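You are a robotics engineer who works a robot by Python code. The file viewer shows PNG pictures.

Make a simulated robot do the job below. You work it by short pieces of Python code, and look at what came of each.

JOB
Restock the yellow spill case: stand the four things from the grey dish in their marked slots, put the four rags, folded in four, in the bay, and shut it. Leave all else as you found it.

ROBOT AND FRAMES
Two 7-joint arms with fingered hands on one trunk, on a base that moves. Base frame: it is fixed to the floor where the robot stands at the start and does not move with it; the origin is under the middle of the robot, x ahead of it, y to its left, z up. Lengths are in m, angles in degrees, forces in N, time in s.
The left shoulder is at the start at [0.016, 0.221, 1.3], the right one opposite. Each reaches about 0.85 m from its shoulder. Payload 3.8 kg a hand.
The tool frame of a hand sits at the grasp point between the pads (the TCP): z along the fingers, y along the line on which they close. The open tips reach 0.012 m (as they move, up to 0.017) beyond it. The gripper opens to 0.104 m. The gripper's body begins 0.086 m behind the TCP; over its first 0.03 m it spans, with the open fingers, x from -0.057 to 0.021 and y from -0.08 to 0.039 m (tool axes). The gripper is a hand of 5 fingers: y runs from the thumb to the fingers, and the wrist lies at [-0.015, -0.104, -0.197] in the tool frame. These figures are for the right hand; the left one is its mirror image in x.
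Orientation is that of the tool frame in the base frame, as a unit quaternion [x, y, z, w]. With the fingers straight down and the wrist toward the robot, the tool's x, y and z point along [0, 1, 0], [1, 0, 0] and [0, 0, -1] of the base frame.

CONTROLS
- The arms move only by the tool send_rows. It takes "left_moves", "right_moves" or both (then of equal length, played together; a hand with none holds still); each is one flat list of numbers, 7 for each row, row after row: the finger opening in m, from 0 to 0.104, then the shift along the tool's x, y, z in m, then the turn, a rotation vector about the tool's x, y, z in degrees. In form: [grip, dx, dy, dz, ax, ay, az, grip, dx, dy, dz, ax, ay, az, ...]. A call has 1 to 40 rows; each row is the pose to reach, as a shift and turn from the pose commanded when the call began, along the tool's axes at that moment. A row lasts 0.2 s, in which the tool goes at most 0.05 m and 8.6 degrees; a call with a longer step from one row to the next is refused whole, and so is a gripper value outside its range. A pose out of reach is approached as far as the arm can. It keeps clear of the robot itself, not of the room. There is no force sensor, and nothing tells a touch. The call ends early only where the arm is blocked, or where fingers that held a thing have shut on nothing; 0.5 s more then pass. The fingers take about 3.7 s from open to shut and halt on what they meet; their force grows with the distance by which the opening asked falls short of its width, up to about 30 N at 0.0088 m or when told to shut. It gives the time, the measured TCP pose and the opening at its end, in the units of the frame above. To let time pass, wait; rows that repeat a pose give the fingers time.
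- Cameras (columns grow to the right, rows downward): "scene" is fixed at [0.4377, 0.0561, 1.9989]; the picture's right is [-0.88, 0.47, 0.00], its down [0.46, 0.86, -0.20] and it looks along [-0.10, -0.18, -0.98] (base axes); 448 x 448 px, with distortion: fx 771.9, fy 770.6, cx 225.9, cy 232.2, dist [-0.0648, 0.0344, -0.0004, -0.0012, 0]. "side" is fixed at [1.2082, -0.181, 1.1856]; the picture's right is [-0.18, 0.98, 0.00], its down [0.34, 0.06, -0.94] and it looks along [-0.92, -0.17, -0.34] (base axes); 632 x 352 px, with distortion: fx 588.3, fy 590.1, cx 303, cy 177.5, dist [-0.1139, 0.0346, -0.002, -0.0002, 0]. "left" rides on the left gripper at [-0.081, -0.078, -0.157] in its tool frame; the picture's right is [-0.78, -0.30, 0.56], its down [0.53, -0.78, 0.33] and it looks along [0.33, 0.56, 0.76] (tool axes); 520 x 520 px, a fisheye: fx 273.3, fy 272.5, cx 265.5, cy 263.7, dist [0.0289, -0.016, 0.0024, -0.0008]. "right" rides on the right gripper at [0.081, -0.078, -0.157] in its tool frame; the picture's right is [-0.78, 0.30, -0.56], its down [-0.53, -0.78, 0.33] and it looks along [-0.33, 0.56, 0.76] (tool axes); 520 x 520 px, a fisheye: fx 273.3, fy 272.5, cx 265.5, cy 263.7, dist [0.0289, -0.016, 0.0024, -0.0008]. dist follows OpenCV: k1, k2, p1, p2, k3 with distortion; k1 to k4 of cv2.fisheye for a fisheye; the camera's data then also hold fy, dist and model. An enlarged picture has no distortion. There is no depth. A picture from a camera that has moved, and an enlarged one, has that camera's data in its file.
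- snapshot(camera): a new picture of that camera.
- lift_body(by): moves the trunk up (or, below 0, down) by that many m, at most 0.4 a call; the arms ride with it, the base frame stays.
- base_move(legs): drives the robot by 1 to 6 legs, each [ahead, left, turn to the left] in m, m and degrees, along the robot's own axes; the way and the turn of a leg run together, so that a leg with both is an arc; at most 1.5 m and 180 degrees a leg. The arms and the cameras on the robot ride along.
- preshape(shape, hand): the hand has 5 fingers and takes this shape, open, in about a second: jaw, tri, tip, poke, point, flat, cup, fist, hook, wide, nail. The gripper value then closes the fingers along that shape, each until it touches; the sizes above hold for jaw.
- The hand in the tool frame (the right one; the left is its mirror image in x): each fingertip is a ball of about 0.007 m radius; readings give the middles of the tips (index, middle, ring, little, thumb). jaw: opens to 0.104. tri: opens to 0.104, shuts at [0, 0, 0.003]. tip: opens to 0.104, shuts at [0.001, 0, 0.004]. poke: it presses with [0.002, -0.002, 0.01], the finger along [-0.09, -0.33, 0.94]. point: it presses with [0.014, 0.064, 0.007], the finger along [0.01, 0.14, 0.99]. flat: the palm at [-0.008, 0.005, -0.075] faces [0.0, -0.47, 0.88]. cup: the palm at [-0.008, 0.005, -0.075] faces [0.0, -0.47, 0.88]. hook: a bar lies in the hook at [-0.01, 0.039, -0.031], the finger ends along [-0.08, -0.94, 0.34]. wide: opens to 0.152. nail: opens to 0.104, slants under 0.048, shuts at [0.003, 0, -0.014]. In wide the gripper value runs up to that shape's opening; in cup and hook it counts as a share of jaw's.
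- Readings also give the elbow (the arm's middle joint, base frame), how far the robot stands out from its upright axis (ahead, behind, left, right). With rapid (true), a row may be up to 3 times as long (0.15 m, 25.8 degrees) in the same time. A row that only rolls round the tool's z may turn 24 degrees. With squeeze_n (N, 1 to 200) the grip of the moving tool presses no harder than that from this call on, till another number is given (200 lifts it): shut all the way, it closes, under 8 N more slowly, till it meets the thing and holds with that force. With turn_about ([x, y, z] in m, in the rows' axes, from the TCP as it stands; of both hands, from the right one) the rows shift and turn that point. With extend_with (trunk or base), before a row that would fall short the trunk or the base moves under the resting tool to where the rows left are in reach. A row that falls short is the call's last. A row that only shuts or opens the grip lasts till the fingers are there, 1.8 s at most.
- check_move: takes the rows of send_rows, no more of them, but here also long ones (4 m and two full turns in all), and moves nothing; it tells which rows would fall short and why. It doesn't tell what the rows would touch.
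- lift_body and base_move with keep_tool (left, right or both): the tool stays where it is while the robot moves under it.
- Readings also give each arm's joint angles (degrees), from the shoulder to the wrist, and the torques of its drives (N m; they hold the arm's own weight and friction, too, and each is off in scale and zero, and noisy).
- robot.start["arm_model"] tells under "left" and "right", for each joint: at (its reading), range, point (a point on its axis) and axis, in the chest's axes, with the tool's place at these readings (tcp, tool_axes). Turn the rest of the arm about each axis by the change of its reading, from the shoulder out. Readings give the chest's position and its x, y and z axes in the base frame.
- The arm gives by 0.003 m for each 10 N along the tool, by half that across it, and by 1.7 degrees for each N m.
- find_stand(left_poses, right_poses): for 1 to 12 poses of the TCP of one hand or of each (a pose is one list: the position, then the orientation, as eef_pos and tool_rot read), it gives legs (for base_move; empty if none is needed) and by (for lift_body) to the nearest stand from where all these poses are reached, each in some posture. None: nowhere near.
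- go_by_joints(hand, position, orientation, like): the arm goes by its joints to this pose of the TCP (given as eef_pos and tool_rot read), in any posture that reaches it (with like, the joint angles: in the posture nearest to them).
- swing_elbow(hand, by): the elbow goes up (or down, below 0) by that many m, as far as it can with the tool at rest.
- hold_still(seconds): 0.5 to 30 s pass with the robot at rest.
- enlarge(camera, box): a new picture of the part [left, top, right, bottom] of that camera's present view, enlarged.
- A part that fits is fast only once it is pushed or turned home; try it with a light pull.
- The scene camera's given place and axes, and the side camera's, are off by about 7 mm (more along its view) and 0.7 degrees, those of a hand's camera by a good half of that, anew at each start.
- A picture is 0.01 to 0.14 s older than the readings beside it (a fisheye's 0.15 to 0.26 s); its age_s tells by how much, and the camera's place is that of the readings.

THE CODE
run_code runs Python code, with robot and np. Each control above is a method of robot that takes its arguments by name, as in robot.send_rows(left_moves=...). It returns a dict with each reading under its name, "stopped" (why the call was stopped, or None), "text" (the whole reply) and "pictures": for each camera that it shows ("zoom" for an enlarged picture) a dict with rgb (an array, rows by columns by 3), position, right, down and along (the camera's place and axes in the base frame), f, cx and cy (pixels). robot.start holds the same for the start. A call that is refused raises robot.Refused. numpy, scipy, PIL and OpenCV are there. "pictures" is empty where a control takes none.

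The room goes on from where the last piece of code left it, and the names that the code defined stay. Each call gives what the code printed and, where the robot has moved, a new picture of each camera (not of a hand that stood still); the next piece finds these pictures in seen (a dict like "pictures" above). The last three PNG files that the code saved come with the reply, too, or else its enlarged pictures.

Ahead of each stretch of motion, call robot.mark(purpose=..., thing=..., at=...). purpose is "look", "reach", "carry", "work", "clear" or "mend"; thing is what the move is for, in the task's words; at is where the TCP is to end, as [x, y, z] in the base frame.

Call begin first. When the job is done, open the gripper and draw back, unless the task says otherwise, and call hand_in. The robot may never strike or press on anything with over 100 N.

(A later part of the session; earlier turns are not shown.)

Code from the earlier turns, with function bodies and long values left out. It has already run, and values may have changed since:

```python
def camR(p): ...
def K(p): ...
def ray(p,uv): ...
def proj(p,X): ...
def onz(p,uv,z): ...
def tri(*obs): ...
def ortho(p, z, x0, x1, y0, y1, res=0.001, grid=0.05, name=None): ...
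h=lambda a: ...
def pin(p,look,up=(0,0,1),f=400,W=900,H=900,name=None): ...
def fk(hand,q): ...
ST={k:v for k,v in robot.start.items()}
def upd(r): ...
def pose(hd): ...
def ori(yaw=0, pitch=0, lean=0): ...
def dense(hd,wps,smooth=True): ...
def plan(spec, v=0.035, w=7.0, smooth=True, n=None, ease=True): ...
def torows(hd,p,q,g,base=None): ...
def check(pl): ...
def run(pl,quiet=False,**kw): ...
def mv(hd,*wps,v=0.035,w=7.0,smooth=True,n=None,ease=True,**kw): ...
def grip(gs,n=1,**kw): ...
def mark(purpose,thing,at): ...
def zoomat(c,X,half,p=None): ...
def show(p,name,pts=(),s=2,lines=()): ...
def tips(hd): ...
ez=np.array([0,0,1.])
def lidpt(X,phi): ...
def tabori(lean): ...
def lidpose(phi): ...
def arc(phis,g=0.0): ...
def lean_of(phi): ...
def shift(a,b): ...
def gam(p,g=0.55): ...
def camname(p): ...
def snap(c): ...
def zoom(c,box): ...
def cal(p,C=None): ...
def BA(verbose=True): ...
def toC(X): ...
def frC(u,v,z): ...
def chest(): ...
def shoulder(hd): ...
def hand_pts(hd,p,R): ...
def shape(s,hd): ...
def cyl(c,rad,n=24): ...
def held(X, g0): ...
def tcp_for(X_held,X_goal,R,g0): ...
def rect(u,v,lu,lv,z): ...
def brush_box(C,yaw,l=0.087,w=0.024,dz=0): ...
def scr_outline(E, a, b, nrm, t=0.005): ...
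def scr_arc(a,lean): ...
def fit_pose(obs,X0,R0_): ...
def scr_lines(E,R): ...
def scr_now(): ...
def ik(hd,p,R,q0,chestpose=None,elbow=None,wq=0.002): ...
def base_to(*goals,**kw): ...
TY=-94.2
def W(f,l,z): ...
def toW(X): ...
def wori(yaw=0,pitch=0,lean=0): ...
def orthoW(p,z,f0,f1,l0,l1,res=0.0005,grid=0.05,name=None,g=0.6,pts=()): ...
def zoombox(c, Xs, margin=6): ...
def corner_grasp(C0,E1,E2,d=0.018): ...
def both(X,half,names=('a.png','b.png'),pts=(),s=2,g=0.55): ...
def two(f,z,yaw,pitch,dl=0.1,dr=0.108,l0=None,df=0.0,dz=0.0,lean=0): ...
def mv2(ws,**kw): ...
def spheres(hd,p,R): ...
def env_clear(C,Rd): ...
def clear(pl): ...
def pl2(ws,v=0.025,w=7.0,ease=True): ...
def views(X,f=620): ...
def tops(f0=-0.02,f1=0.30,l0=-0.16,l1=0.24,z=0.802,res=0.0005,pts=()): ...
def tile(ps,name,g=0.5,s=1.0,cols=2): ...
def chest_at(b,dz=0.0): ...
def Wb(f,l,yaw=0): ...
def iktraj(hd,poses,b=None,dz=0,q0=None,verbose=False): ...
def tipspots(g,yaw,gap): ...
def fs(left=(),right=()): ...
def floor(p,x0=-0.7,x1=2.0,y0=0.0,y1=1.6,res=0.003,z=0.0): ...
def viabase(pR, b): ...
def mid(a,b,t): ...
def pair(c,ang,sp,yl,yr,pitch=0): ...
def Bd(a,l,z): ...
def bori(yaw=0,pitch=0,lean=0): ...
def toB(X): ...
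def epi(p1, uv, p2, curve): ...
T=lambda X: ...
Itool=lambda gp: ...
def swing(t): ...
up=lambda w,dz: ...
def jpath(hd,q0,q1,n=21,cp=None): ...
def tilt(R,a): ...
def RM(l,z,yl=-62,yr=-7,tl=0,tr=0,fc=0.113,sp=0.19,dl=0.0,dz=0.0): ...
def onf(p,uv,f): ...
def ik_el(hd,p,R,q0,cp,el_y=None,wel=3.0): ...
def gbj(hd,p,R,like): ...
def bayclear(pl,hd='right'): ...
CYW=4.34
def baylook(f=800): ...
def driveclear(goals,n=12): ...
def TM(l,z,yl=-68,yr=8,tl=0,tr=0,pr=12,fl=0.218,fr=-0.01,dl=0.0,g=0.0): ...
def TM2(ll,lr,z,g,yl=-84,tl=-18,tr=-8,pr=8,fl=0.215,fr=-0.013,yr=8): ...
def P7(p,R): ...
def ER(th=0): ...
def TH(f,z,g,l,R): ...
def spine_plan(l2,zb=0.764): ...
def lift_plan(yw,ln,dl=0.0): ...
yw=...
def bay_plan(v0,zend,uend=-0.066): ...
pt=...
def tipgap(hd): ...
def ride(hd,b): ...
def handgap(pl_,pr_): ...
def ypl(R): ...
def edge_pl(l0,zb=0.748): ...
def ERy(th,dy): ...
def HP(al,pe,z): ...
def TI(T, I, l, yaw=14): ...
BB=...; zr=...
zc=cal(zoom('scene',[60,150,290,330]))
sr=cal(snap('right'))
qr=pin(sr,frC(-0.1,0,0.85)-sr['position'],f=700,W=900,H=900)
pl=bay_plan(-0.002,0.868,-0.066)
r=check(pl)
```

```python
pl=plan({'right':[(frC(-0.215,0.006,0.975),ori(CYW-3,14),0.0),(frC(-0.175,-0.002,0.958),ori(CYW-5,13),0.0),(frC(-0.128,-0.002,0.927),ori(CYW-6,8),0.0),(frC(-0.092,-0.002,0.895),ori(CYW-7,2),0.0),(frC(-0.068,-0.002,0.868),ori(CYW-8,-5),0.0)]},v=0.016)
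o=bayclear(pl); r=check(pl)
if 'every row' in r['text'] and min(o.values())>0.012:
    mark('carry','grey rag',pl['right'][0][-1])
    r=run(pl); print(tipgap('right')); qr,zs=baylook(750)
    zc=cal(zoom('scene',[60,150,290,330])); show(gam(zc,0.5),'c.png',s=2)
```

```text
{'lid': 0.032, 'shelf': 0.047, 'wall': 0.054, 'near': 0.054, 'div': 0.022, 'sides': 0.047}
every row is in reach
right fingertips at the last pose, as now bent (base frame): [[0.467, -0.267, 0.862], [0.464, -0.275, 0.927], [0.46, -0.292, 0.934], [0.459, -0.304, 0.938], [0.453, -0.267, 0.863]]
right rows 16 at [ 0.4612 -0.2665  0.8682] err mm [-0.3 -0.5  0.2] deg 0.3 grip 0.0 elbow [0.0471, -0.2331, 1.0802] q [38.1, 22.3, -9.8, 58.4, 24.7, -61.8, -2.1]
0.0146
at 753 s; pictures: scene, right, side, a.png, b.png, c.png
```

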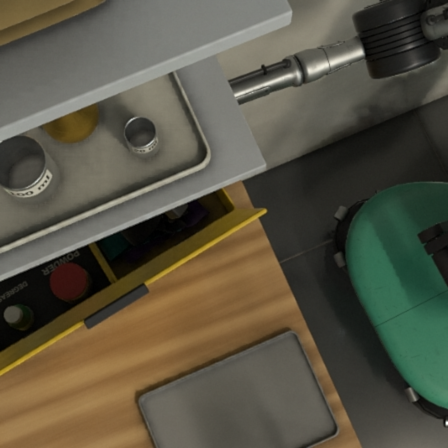

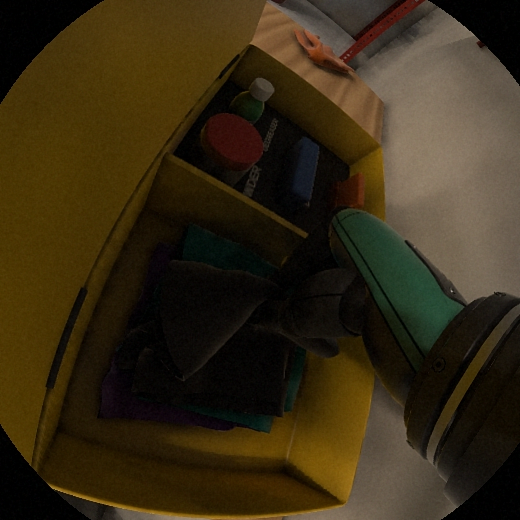

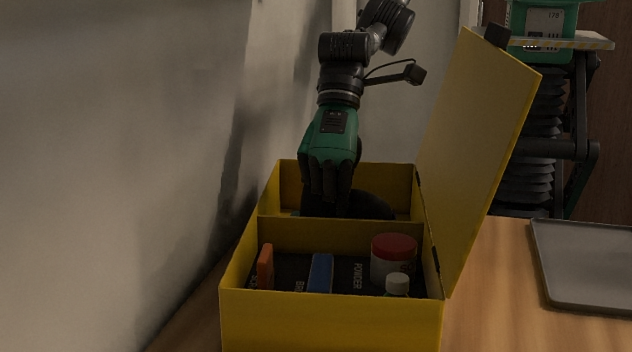

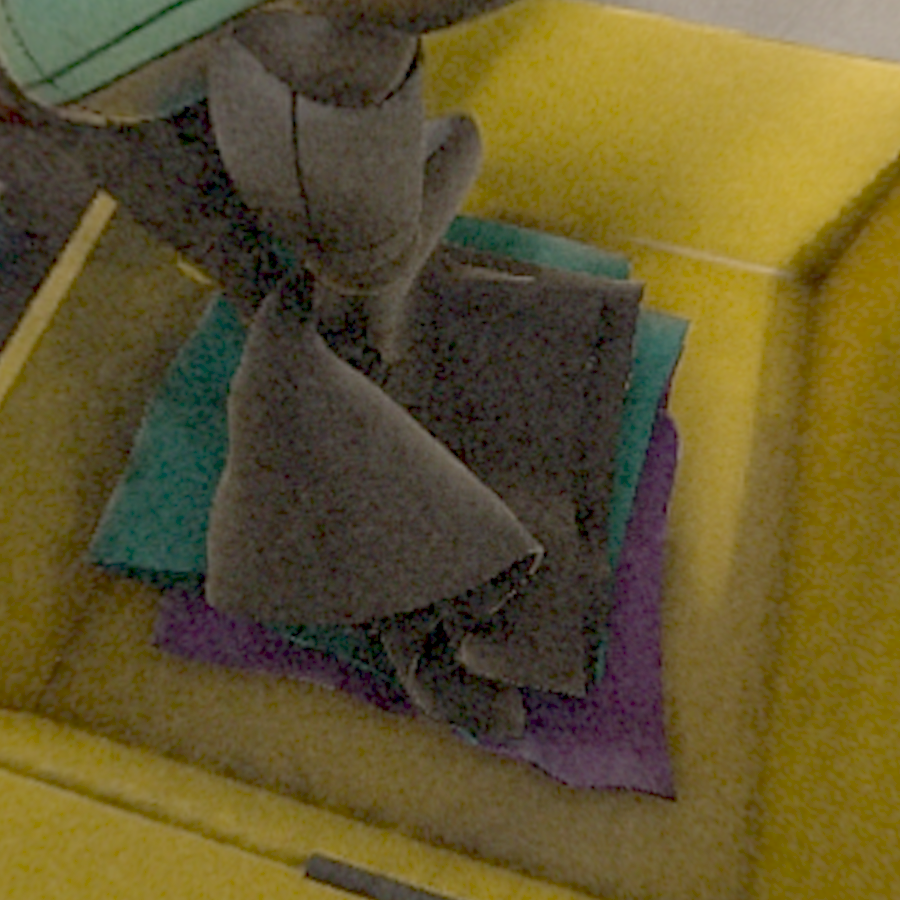

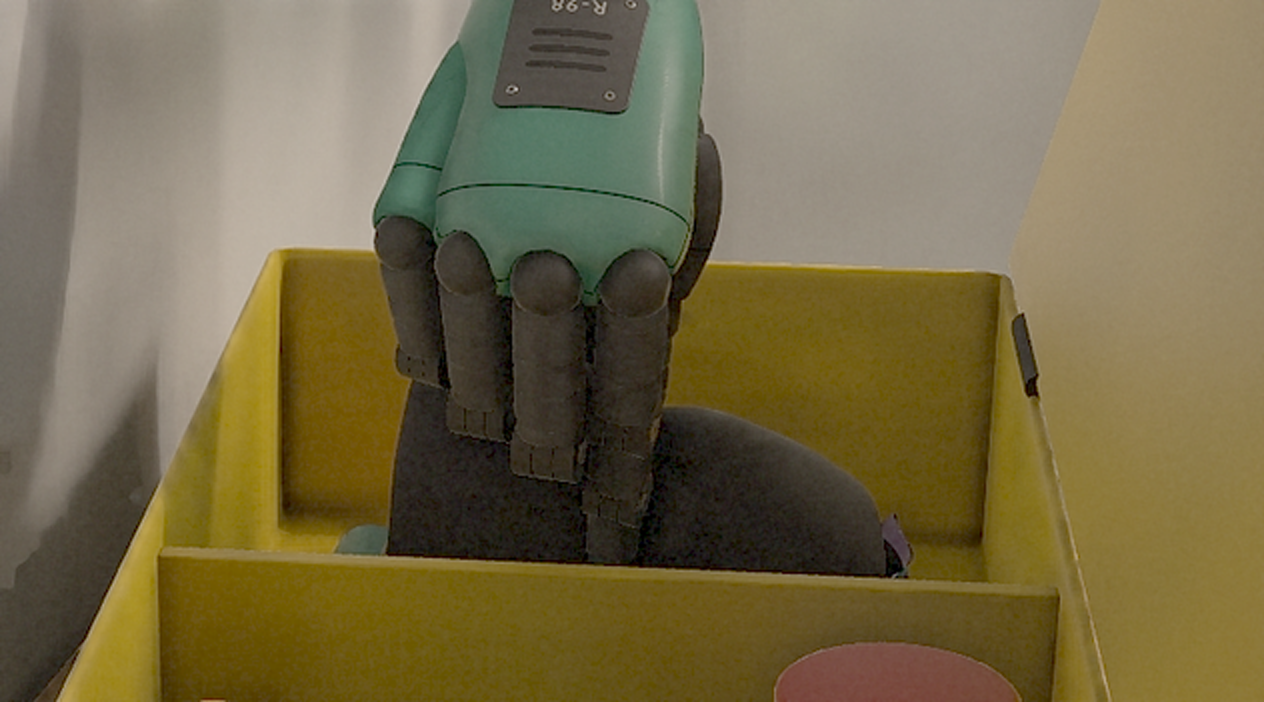

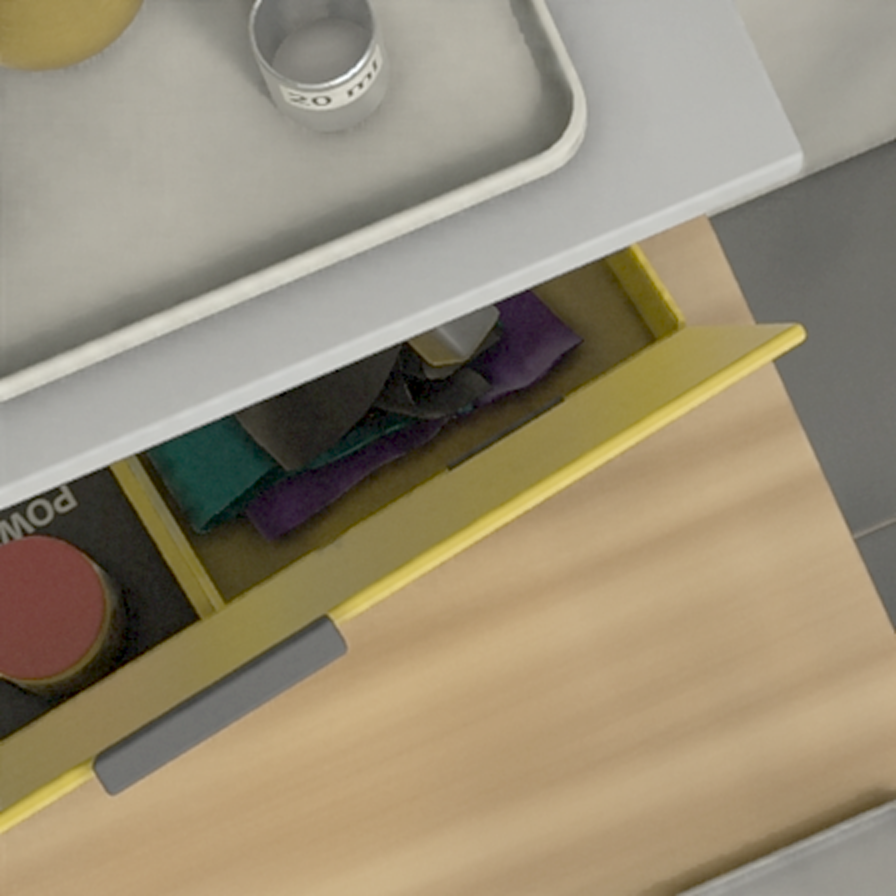

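```python
for pt,yw in ((-30,-14),(-26,-14),(-22,-12)):
    pl=plan({'right':[(frC(-0.063,-0.005,0.858),ori(CYW+yw,pt),0.0)]},v=0.012,w=5)
    o=bayclear(pl); r=check(pl)
    if 'every row' in r['text'] and min(o.values())>0.008: break
else: raise SystemExit
print(pt,yw)
r=run(pl); print(tipgap('right')); qr,zs=baylook(750)
zr=cal(zoomat('right',frC(-0.08,0.02,0.85),115)); show(gam(zr,0.4),'c.png',s=2)
```

```text
{'lid': 0.033, 'shelf': 0.112, 'wall': 0.079, 'near': 0.086, 'div': 0.005, 'sides': 0.028}
right hand would fall short: row 5, 6, 7 (row 5: the arm is stretched; short by 0.002 m and 4.0 degrees; the last pose is in reach with the trunk moved by -0.2 m; with extend_with the robot looks for a place from which the rows are in reach)
right fingertips at the last pose, as now bent (base frame): [[0.47, -0.269, 0.85], [0.493, -0.282, 0.91], [0.491, -0.299, 0.917], [0.49, -0.311, 0.921], [0.458, -0.268, 0.857]]
{'lid': 0.033, 'shelf': 0.113, 'wall': 0.08, 'near': 0.086, 'div': 0.006, 'sides': 0.03}
right hand would fall short: row 5, 6 (row 5: the arm is stretched; short by 0.003 m and 4.0 degrees; the last pose is in reach with the trunk moved by -0.15 m; with extend_with the robot looks for a place from which the rows are in reach)
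right fingertips at the last pose, as now bent (base frame): [[0.47, -0.269, 0.85], [0.489, -0.282, 0.911], [0.487, -0.298, 0.919], [0.485, -0.31, 0.923], [0.458, -0.268, 0.857]]
{'lid': 0.033, 'shelf': 0.115, 'wall': 0.081, 'near': 0.086, 'div': 0.007, 'sides': 0.034}
right hand would fall short: row 5 (row 5: the arm is stretched; short by 0.003 m and 2.0 degrees; the last pose is in reach with the trunk moved by -0.15 m; with extend_with the robot looks for a place from which the rows are in reach)
right fingertips at the last pose, as now bent (base frame): [[0.471, -0.269, 0.851], [0.486, -0.28, 0.913], [0.483, -0.297, 0.921], [0.482, -0.309, 0.925], [0.458, -0.268, 0.856]]
Traceback (most recent call last):
  File "code312", line 5, in <module>
    else: raise SystemExit
          ^^^^^^^^^^^^^^^^
SystemExit
at 753 s; pictures: scene, side
```

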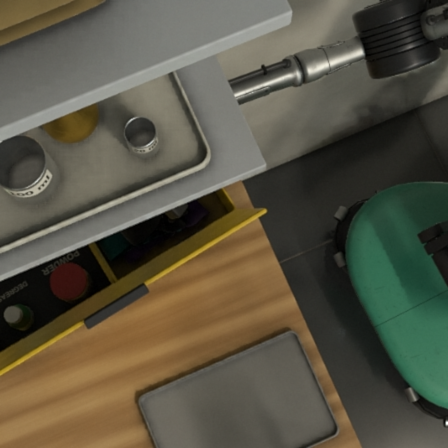

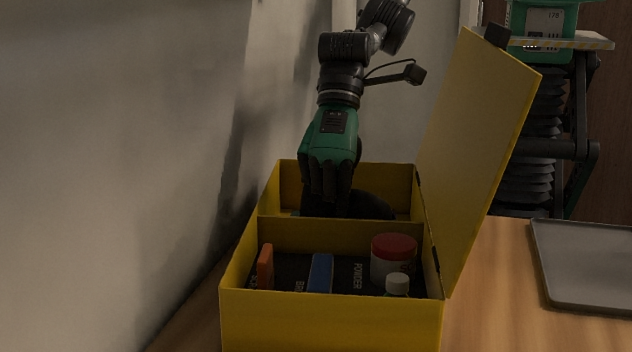

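```python
pl=plan({'right':[(frC(-0.068,-0.005,0.860),ori(CYW-13,-19),0.0)]},v=0.012,w=5)
o=bayclear(pl); r=check(pl)
if 'every row' in r['text'] and min(o.values())>0.008:
    r=run(pl); print(tipgap('right')); qr,zs=baylook(750)
    zr=cal(zoomat('right',frC(-0.08,0.02,0.85),115)); show(gam(zr,0.4),'c.png',s=2)
```

```text
{'lid': 0.033, 'shelf': 0.114, 'wall': 0.081, 'near': 0.086, 'div': 0.013, 'sides': 0.036}
every row is in reach
right fingertips at the last pose, as now bent (base frame): [[0.466, -0.269, 0.853], [0.478, -0.28, 0.916], [0.474, -0.297, 0.924], [0.473, -0.309, 0.928], [0.453, -0.268, 0.857]]
right rows 4 at [ 0.4614 -0.2692  0.8595] err mm [-0.3 -0.2 -0.5] deg 0.4 grip 0.0 elbow [0.11, -0.2091, 1.145] q [56.9, 17.4, -13.0, 28.6, 21.9, -65.5, -2.6]
0.0146
at 754 s; pictures: scene, right, side, a.png, b.png, c.png
```

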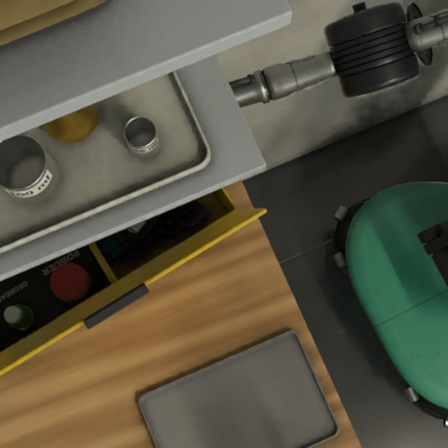

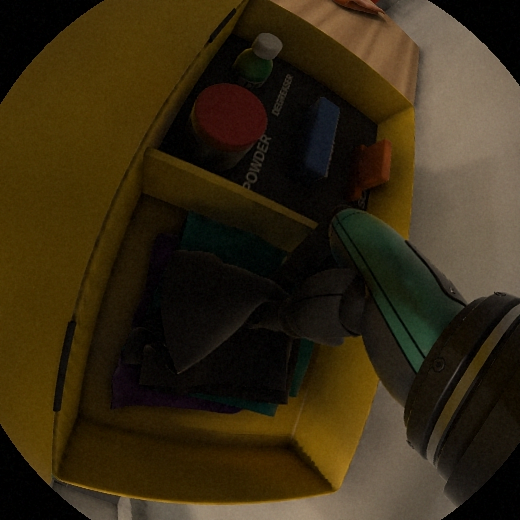

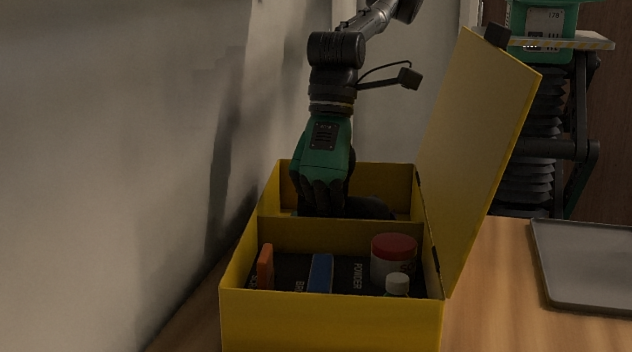

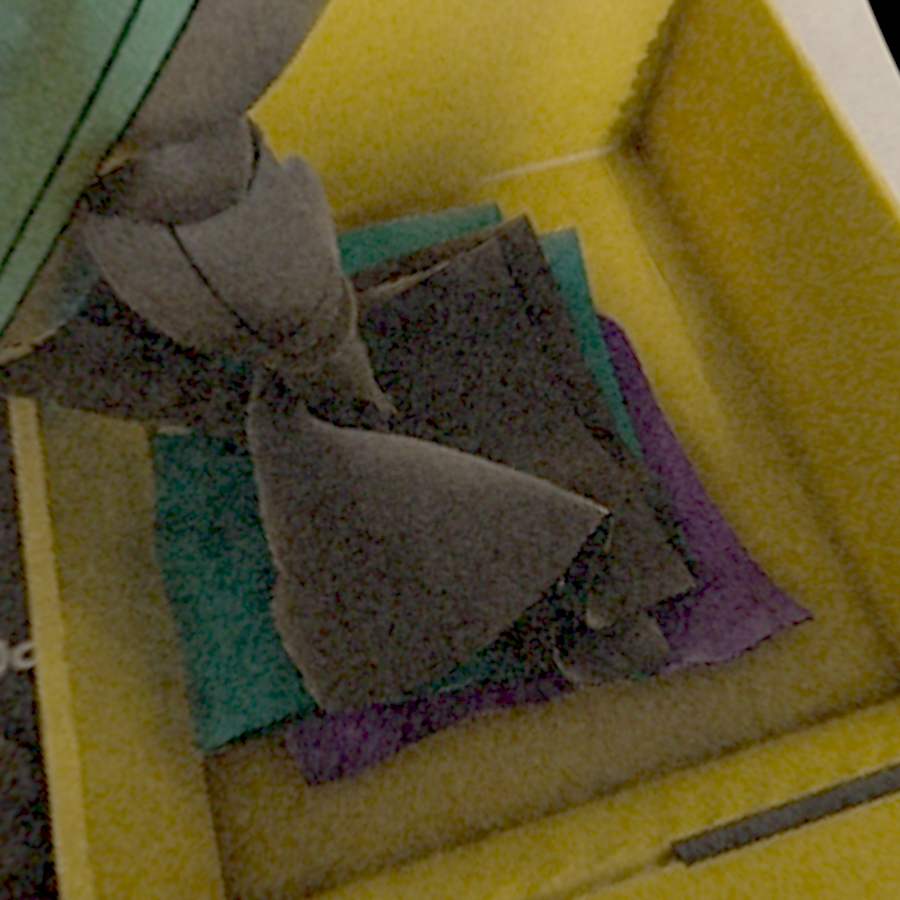

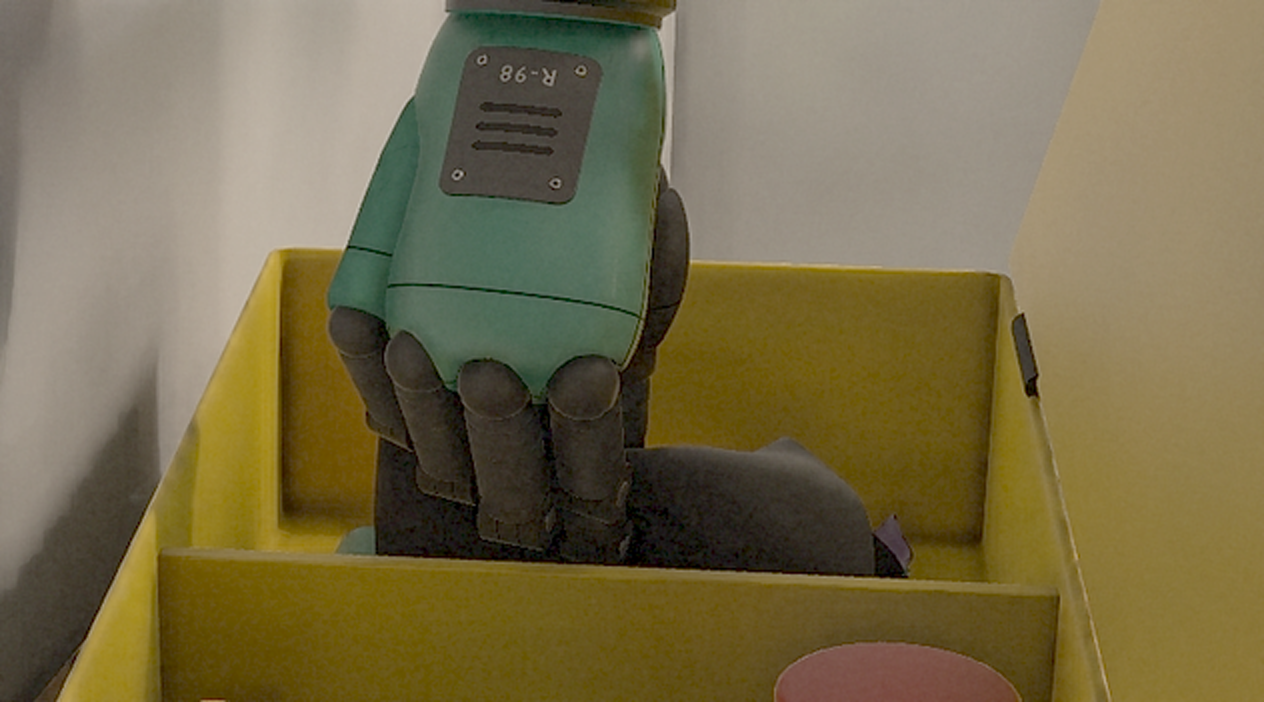

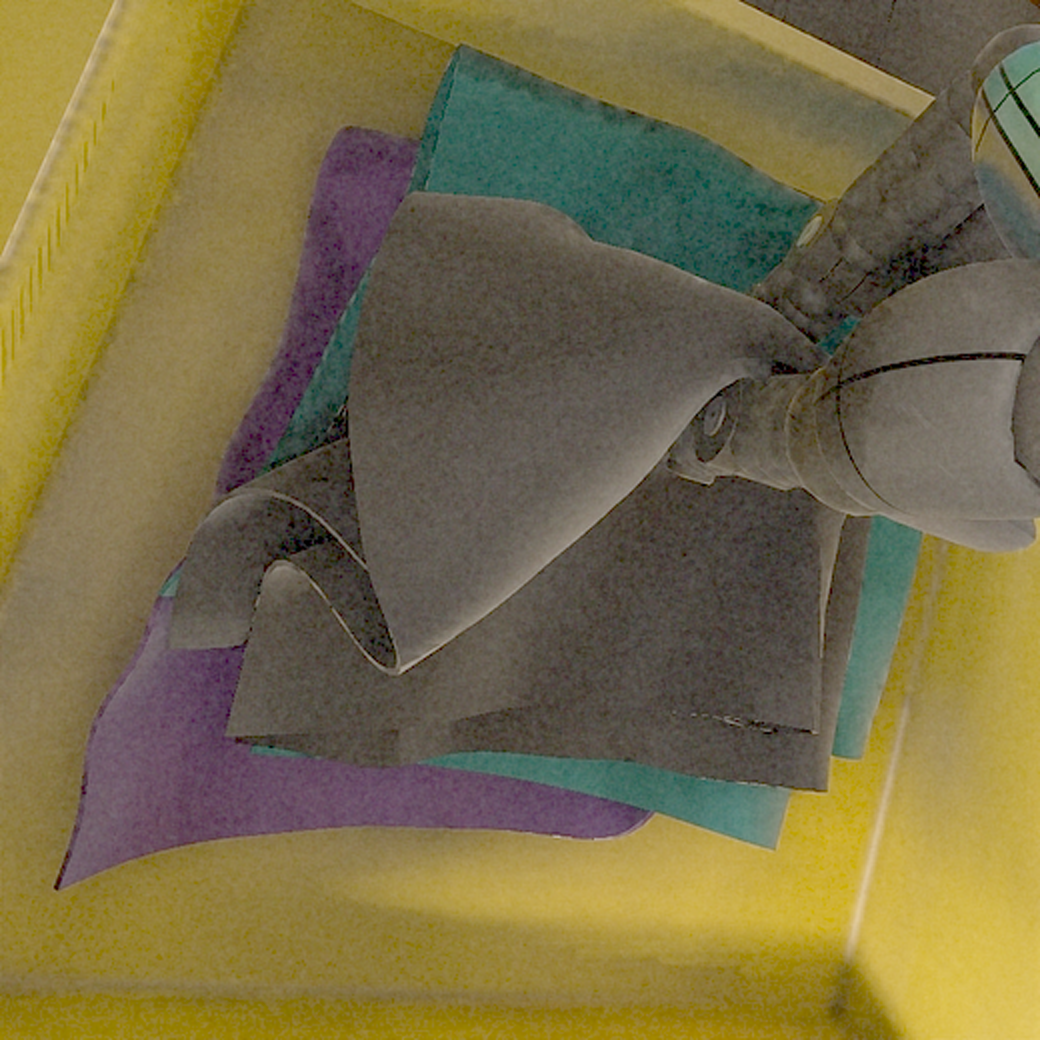

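```python
Rr=ori(CYW-13,-19)
pl=plan({'right':[(frC(-0.064,-0.005,0.862),Rr,0.012),(frC(-0.060,-0.004,0.872),ori(CYW-12,-18),0.024),(frC(-0.052,-0.002,0.895),ori(CYW-10,-14),0.026),(frC(-0.062,0.0,0.922),ori(CYW-8,-8),0.026)]},v=[0.006,0.007,0.01,0.014],w=5)
o=bayclear(pl); r=check(pl)
if 'every row' in r['text'] and min(o.values())>0.006:
    mark('clear','grey rag',pl['right'][0][-1])
    r=run(pl); qr,zs=baylook(800)
    zr=cal(zoomat('right',frC(-0.08,0.0,0.83),100)); show(gam(zr,0.4),'c.png',s=2)
```

```text
{'lid': 0.041, 'shelf': 0.063, 'wall': 0.08, 'near': 0.099, 'div': 0.008, 'sides': 0.035}
every row is in reach
right fingertips at the last pose, as now bent (base frame): [[0.473, -0.263, 0.916], [0.473, -0.272, 0.981], [0.47, -0.289, 0.988], [0.469, -0.301, 0.992], [0.459, -0.263, 0.918]]
right rows 9 at [ 0.4677 -0.2642  0.9217] err mm [ 0.4 -0.6 -0.3] deg 0.3 grip 0.0259 elbow [0.0651, -0.2351, 1.0991] q [43.5, 22.6, -9.9, 60.0, 24.2, -71.3, -1.0]
at 756 s; pictures: scene, right, side, a.png, b.png, c.png
```

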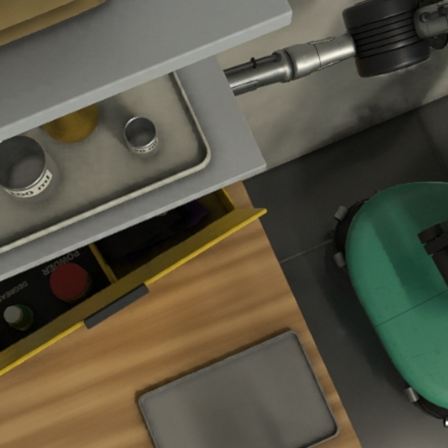

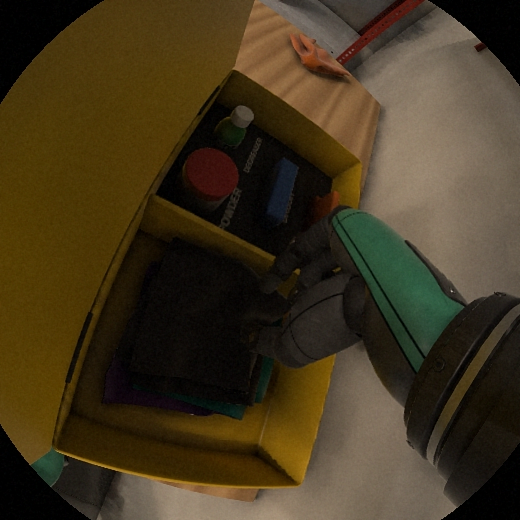

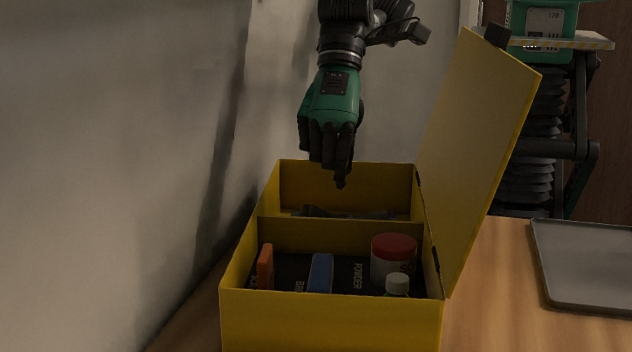

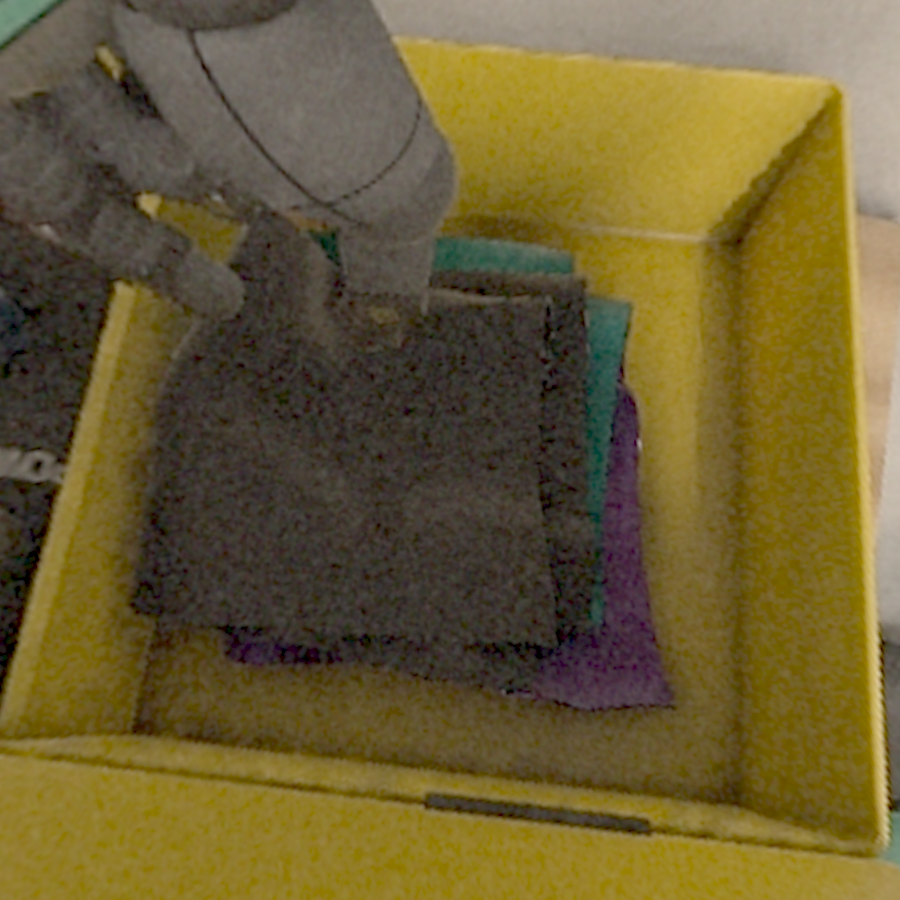

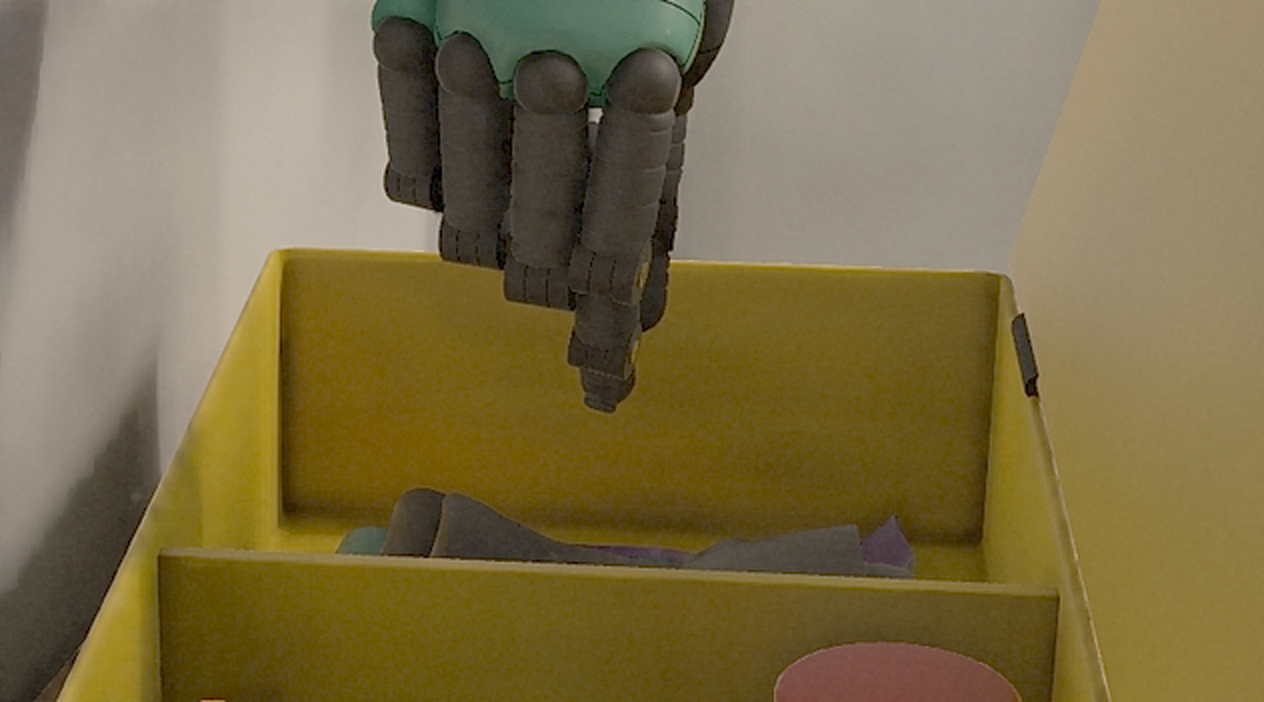

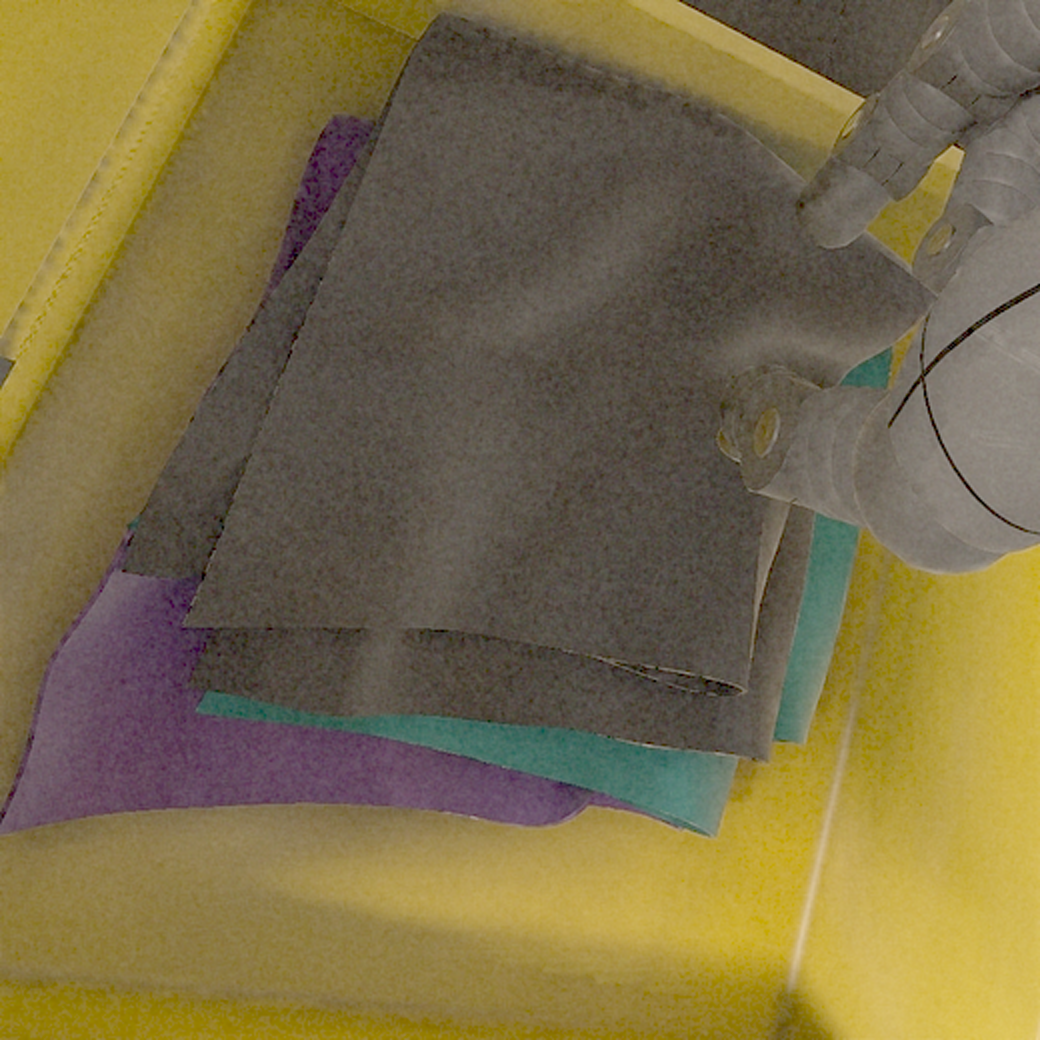

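```python
pl=plan({'right':[(frC(-0.11,0.002,0.958),ori(CYW-4,8),0.027),(Bd(0.42,-0.34,0.985),bori(4,15),0.028)]},v=0.03,w=7)
o=bayclear(pl); r=check(pl)
if 'every row' in r['text'] and min(o.values())>0.012:
    mark('clear','grey rag',pl['right'][0][-1])
    r=run(pl); print(ST['stands out'])
    zr=cal(zoomat('right',frC(-0.08,0.0,0.83),70)); show(gam(zr,0.4),'c.png',s=2)
G2=Wb(-0.255,0.265,13); print(G2)
for legs in ([(0.33,0.58,-90),G2],[(0.33,0.58,-90),Wb(-0.37,0.12,6),G2]): driveclear(legs)
```

```text
{'lid': 0.048, 'shelf': 0.044, 'wall': 0.064, 'near': 0.068, 'div': 0.057, 'sides': 0.082}
every row is in reach
right fingertips at the last pose, as now bent (base frame): [[0.285, -0.25, 0.987], [0.25, -0.259, 1.031], [0.245, -0.276, 1.037], [0.243, -0.288, 1.044], [0.245, -0.251, 0.978]]
right rows 9 at [ 0.2649 -0.2503  0.9859] err mm [0.6 0.6 0.9] deg 0.5 grip 0.0282 elbow [-0.1951, -0.2691, 1.0348] q [-17.4, 28.6, 20.3, 129.9, 35.3, -62.7, 0.6]
[0.58, 0.39, 0.5, 0.44]
(1.1601333287499687, 0.4381612970906643, -81.2)
{'llid': 0.051, 'lshelf': 0.175, 'lwall': 0.374, 'lcase': 0.145, 'rlid': 0.036, 'rshelf': 0.045, 'rwall': 0.067, 'rcase': 0.101, 'leg': 0.394, 'corner': 0.331}
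{'llid': 0.073, 'lshelf': 0.181, 'lwall': 0.378, 'lcase': 0.163, 'rlid': 0.083, 'rshelf': 0.045, 'rwall': 0.067, 'rcase': 0.101, 'leg': 0.405, 'corner': 0.332}
at 759 s; pictures: scene, right, side, c.png
```

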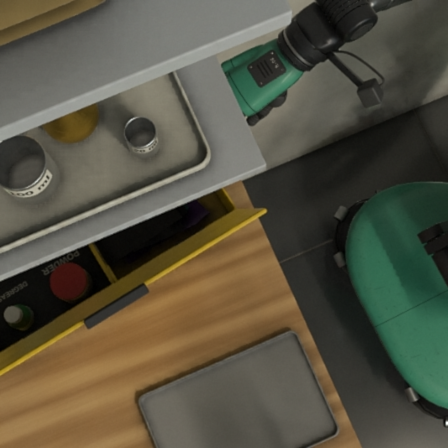

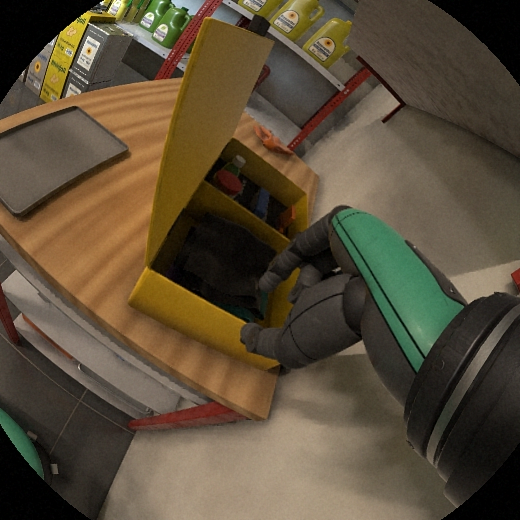

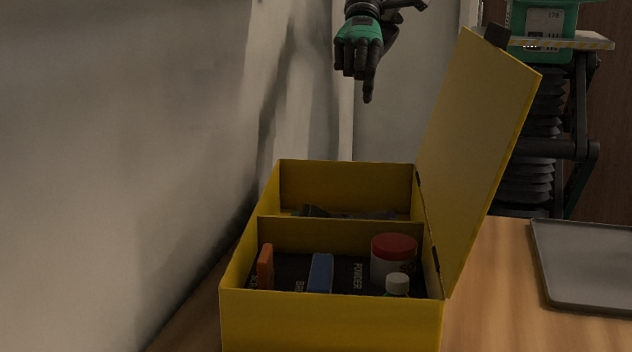

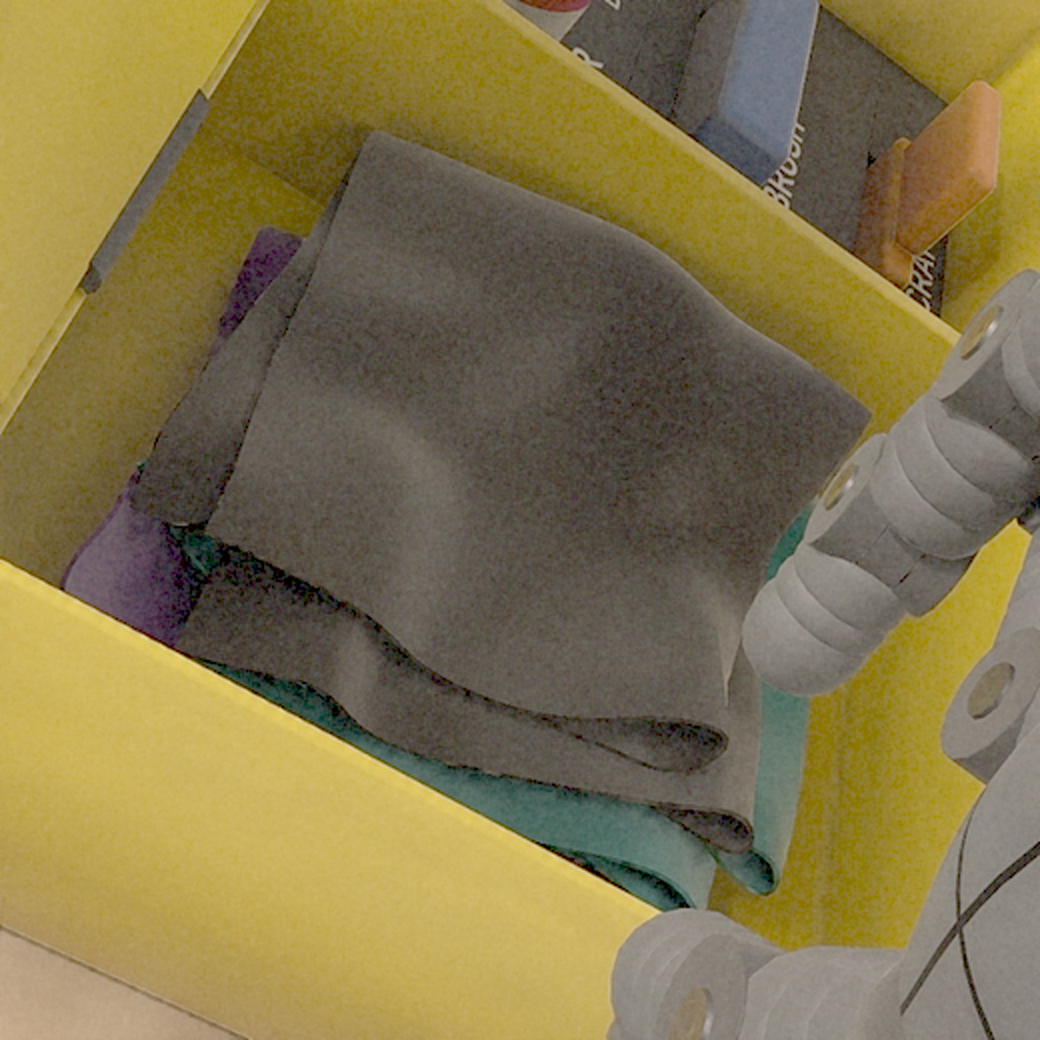

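```python
G2=Wb(-0.272,0.258,13)
legs=[(0.33,0.58,-90),Wb(-0.37,0.10,6),G2]; o=driveclear(legs)
mark('reach','orange rag',W(0.23,0.03,0.985))
r=base_to(*legs); print(r['stopped'],toW([*ST['robot x, y, heading'][:2],0]),ST['robot x, y, heading'][2]-TY,toW(pose('right')[0]),toW(pose('left')[0]),ST['chest position'])
zr=cal(zoomat('right',W(0.44,0.29,0.81),48)); show(gam(zr,0.6),'a.png',s=2)
zl=cal(zoomat('left',W(0.44,0.29,0.81),55)); show(gam(zl,0.6),'b.png',s=2)
```

```text
{'llid': 0.074, 'lshelf': 0.197, 'lwall': 0.395, 'lcase': 0.164, 'rlid': 0.087, 'rshelf': 0.045, 'rwall': 0.067, 'rcase': 0.101, 'leg': 0.405, 'corner': 0.332}
base [1.1519, 0.4642, -80.5] R [0.881, -0.0026, 0.9864] L [1.4204, -0.0134, 0.9585]
None [-0.2804  0.2549  0.    ] 13.700000000000003 [0.205  0.0189 0.9864] [0.1763 0.5576 0.9585] [1.1434, 0.4896, 1.2824]
at 768 s; pictures: scene, right, left, side, a.png, b.png
```

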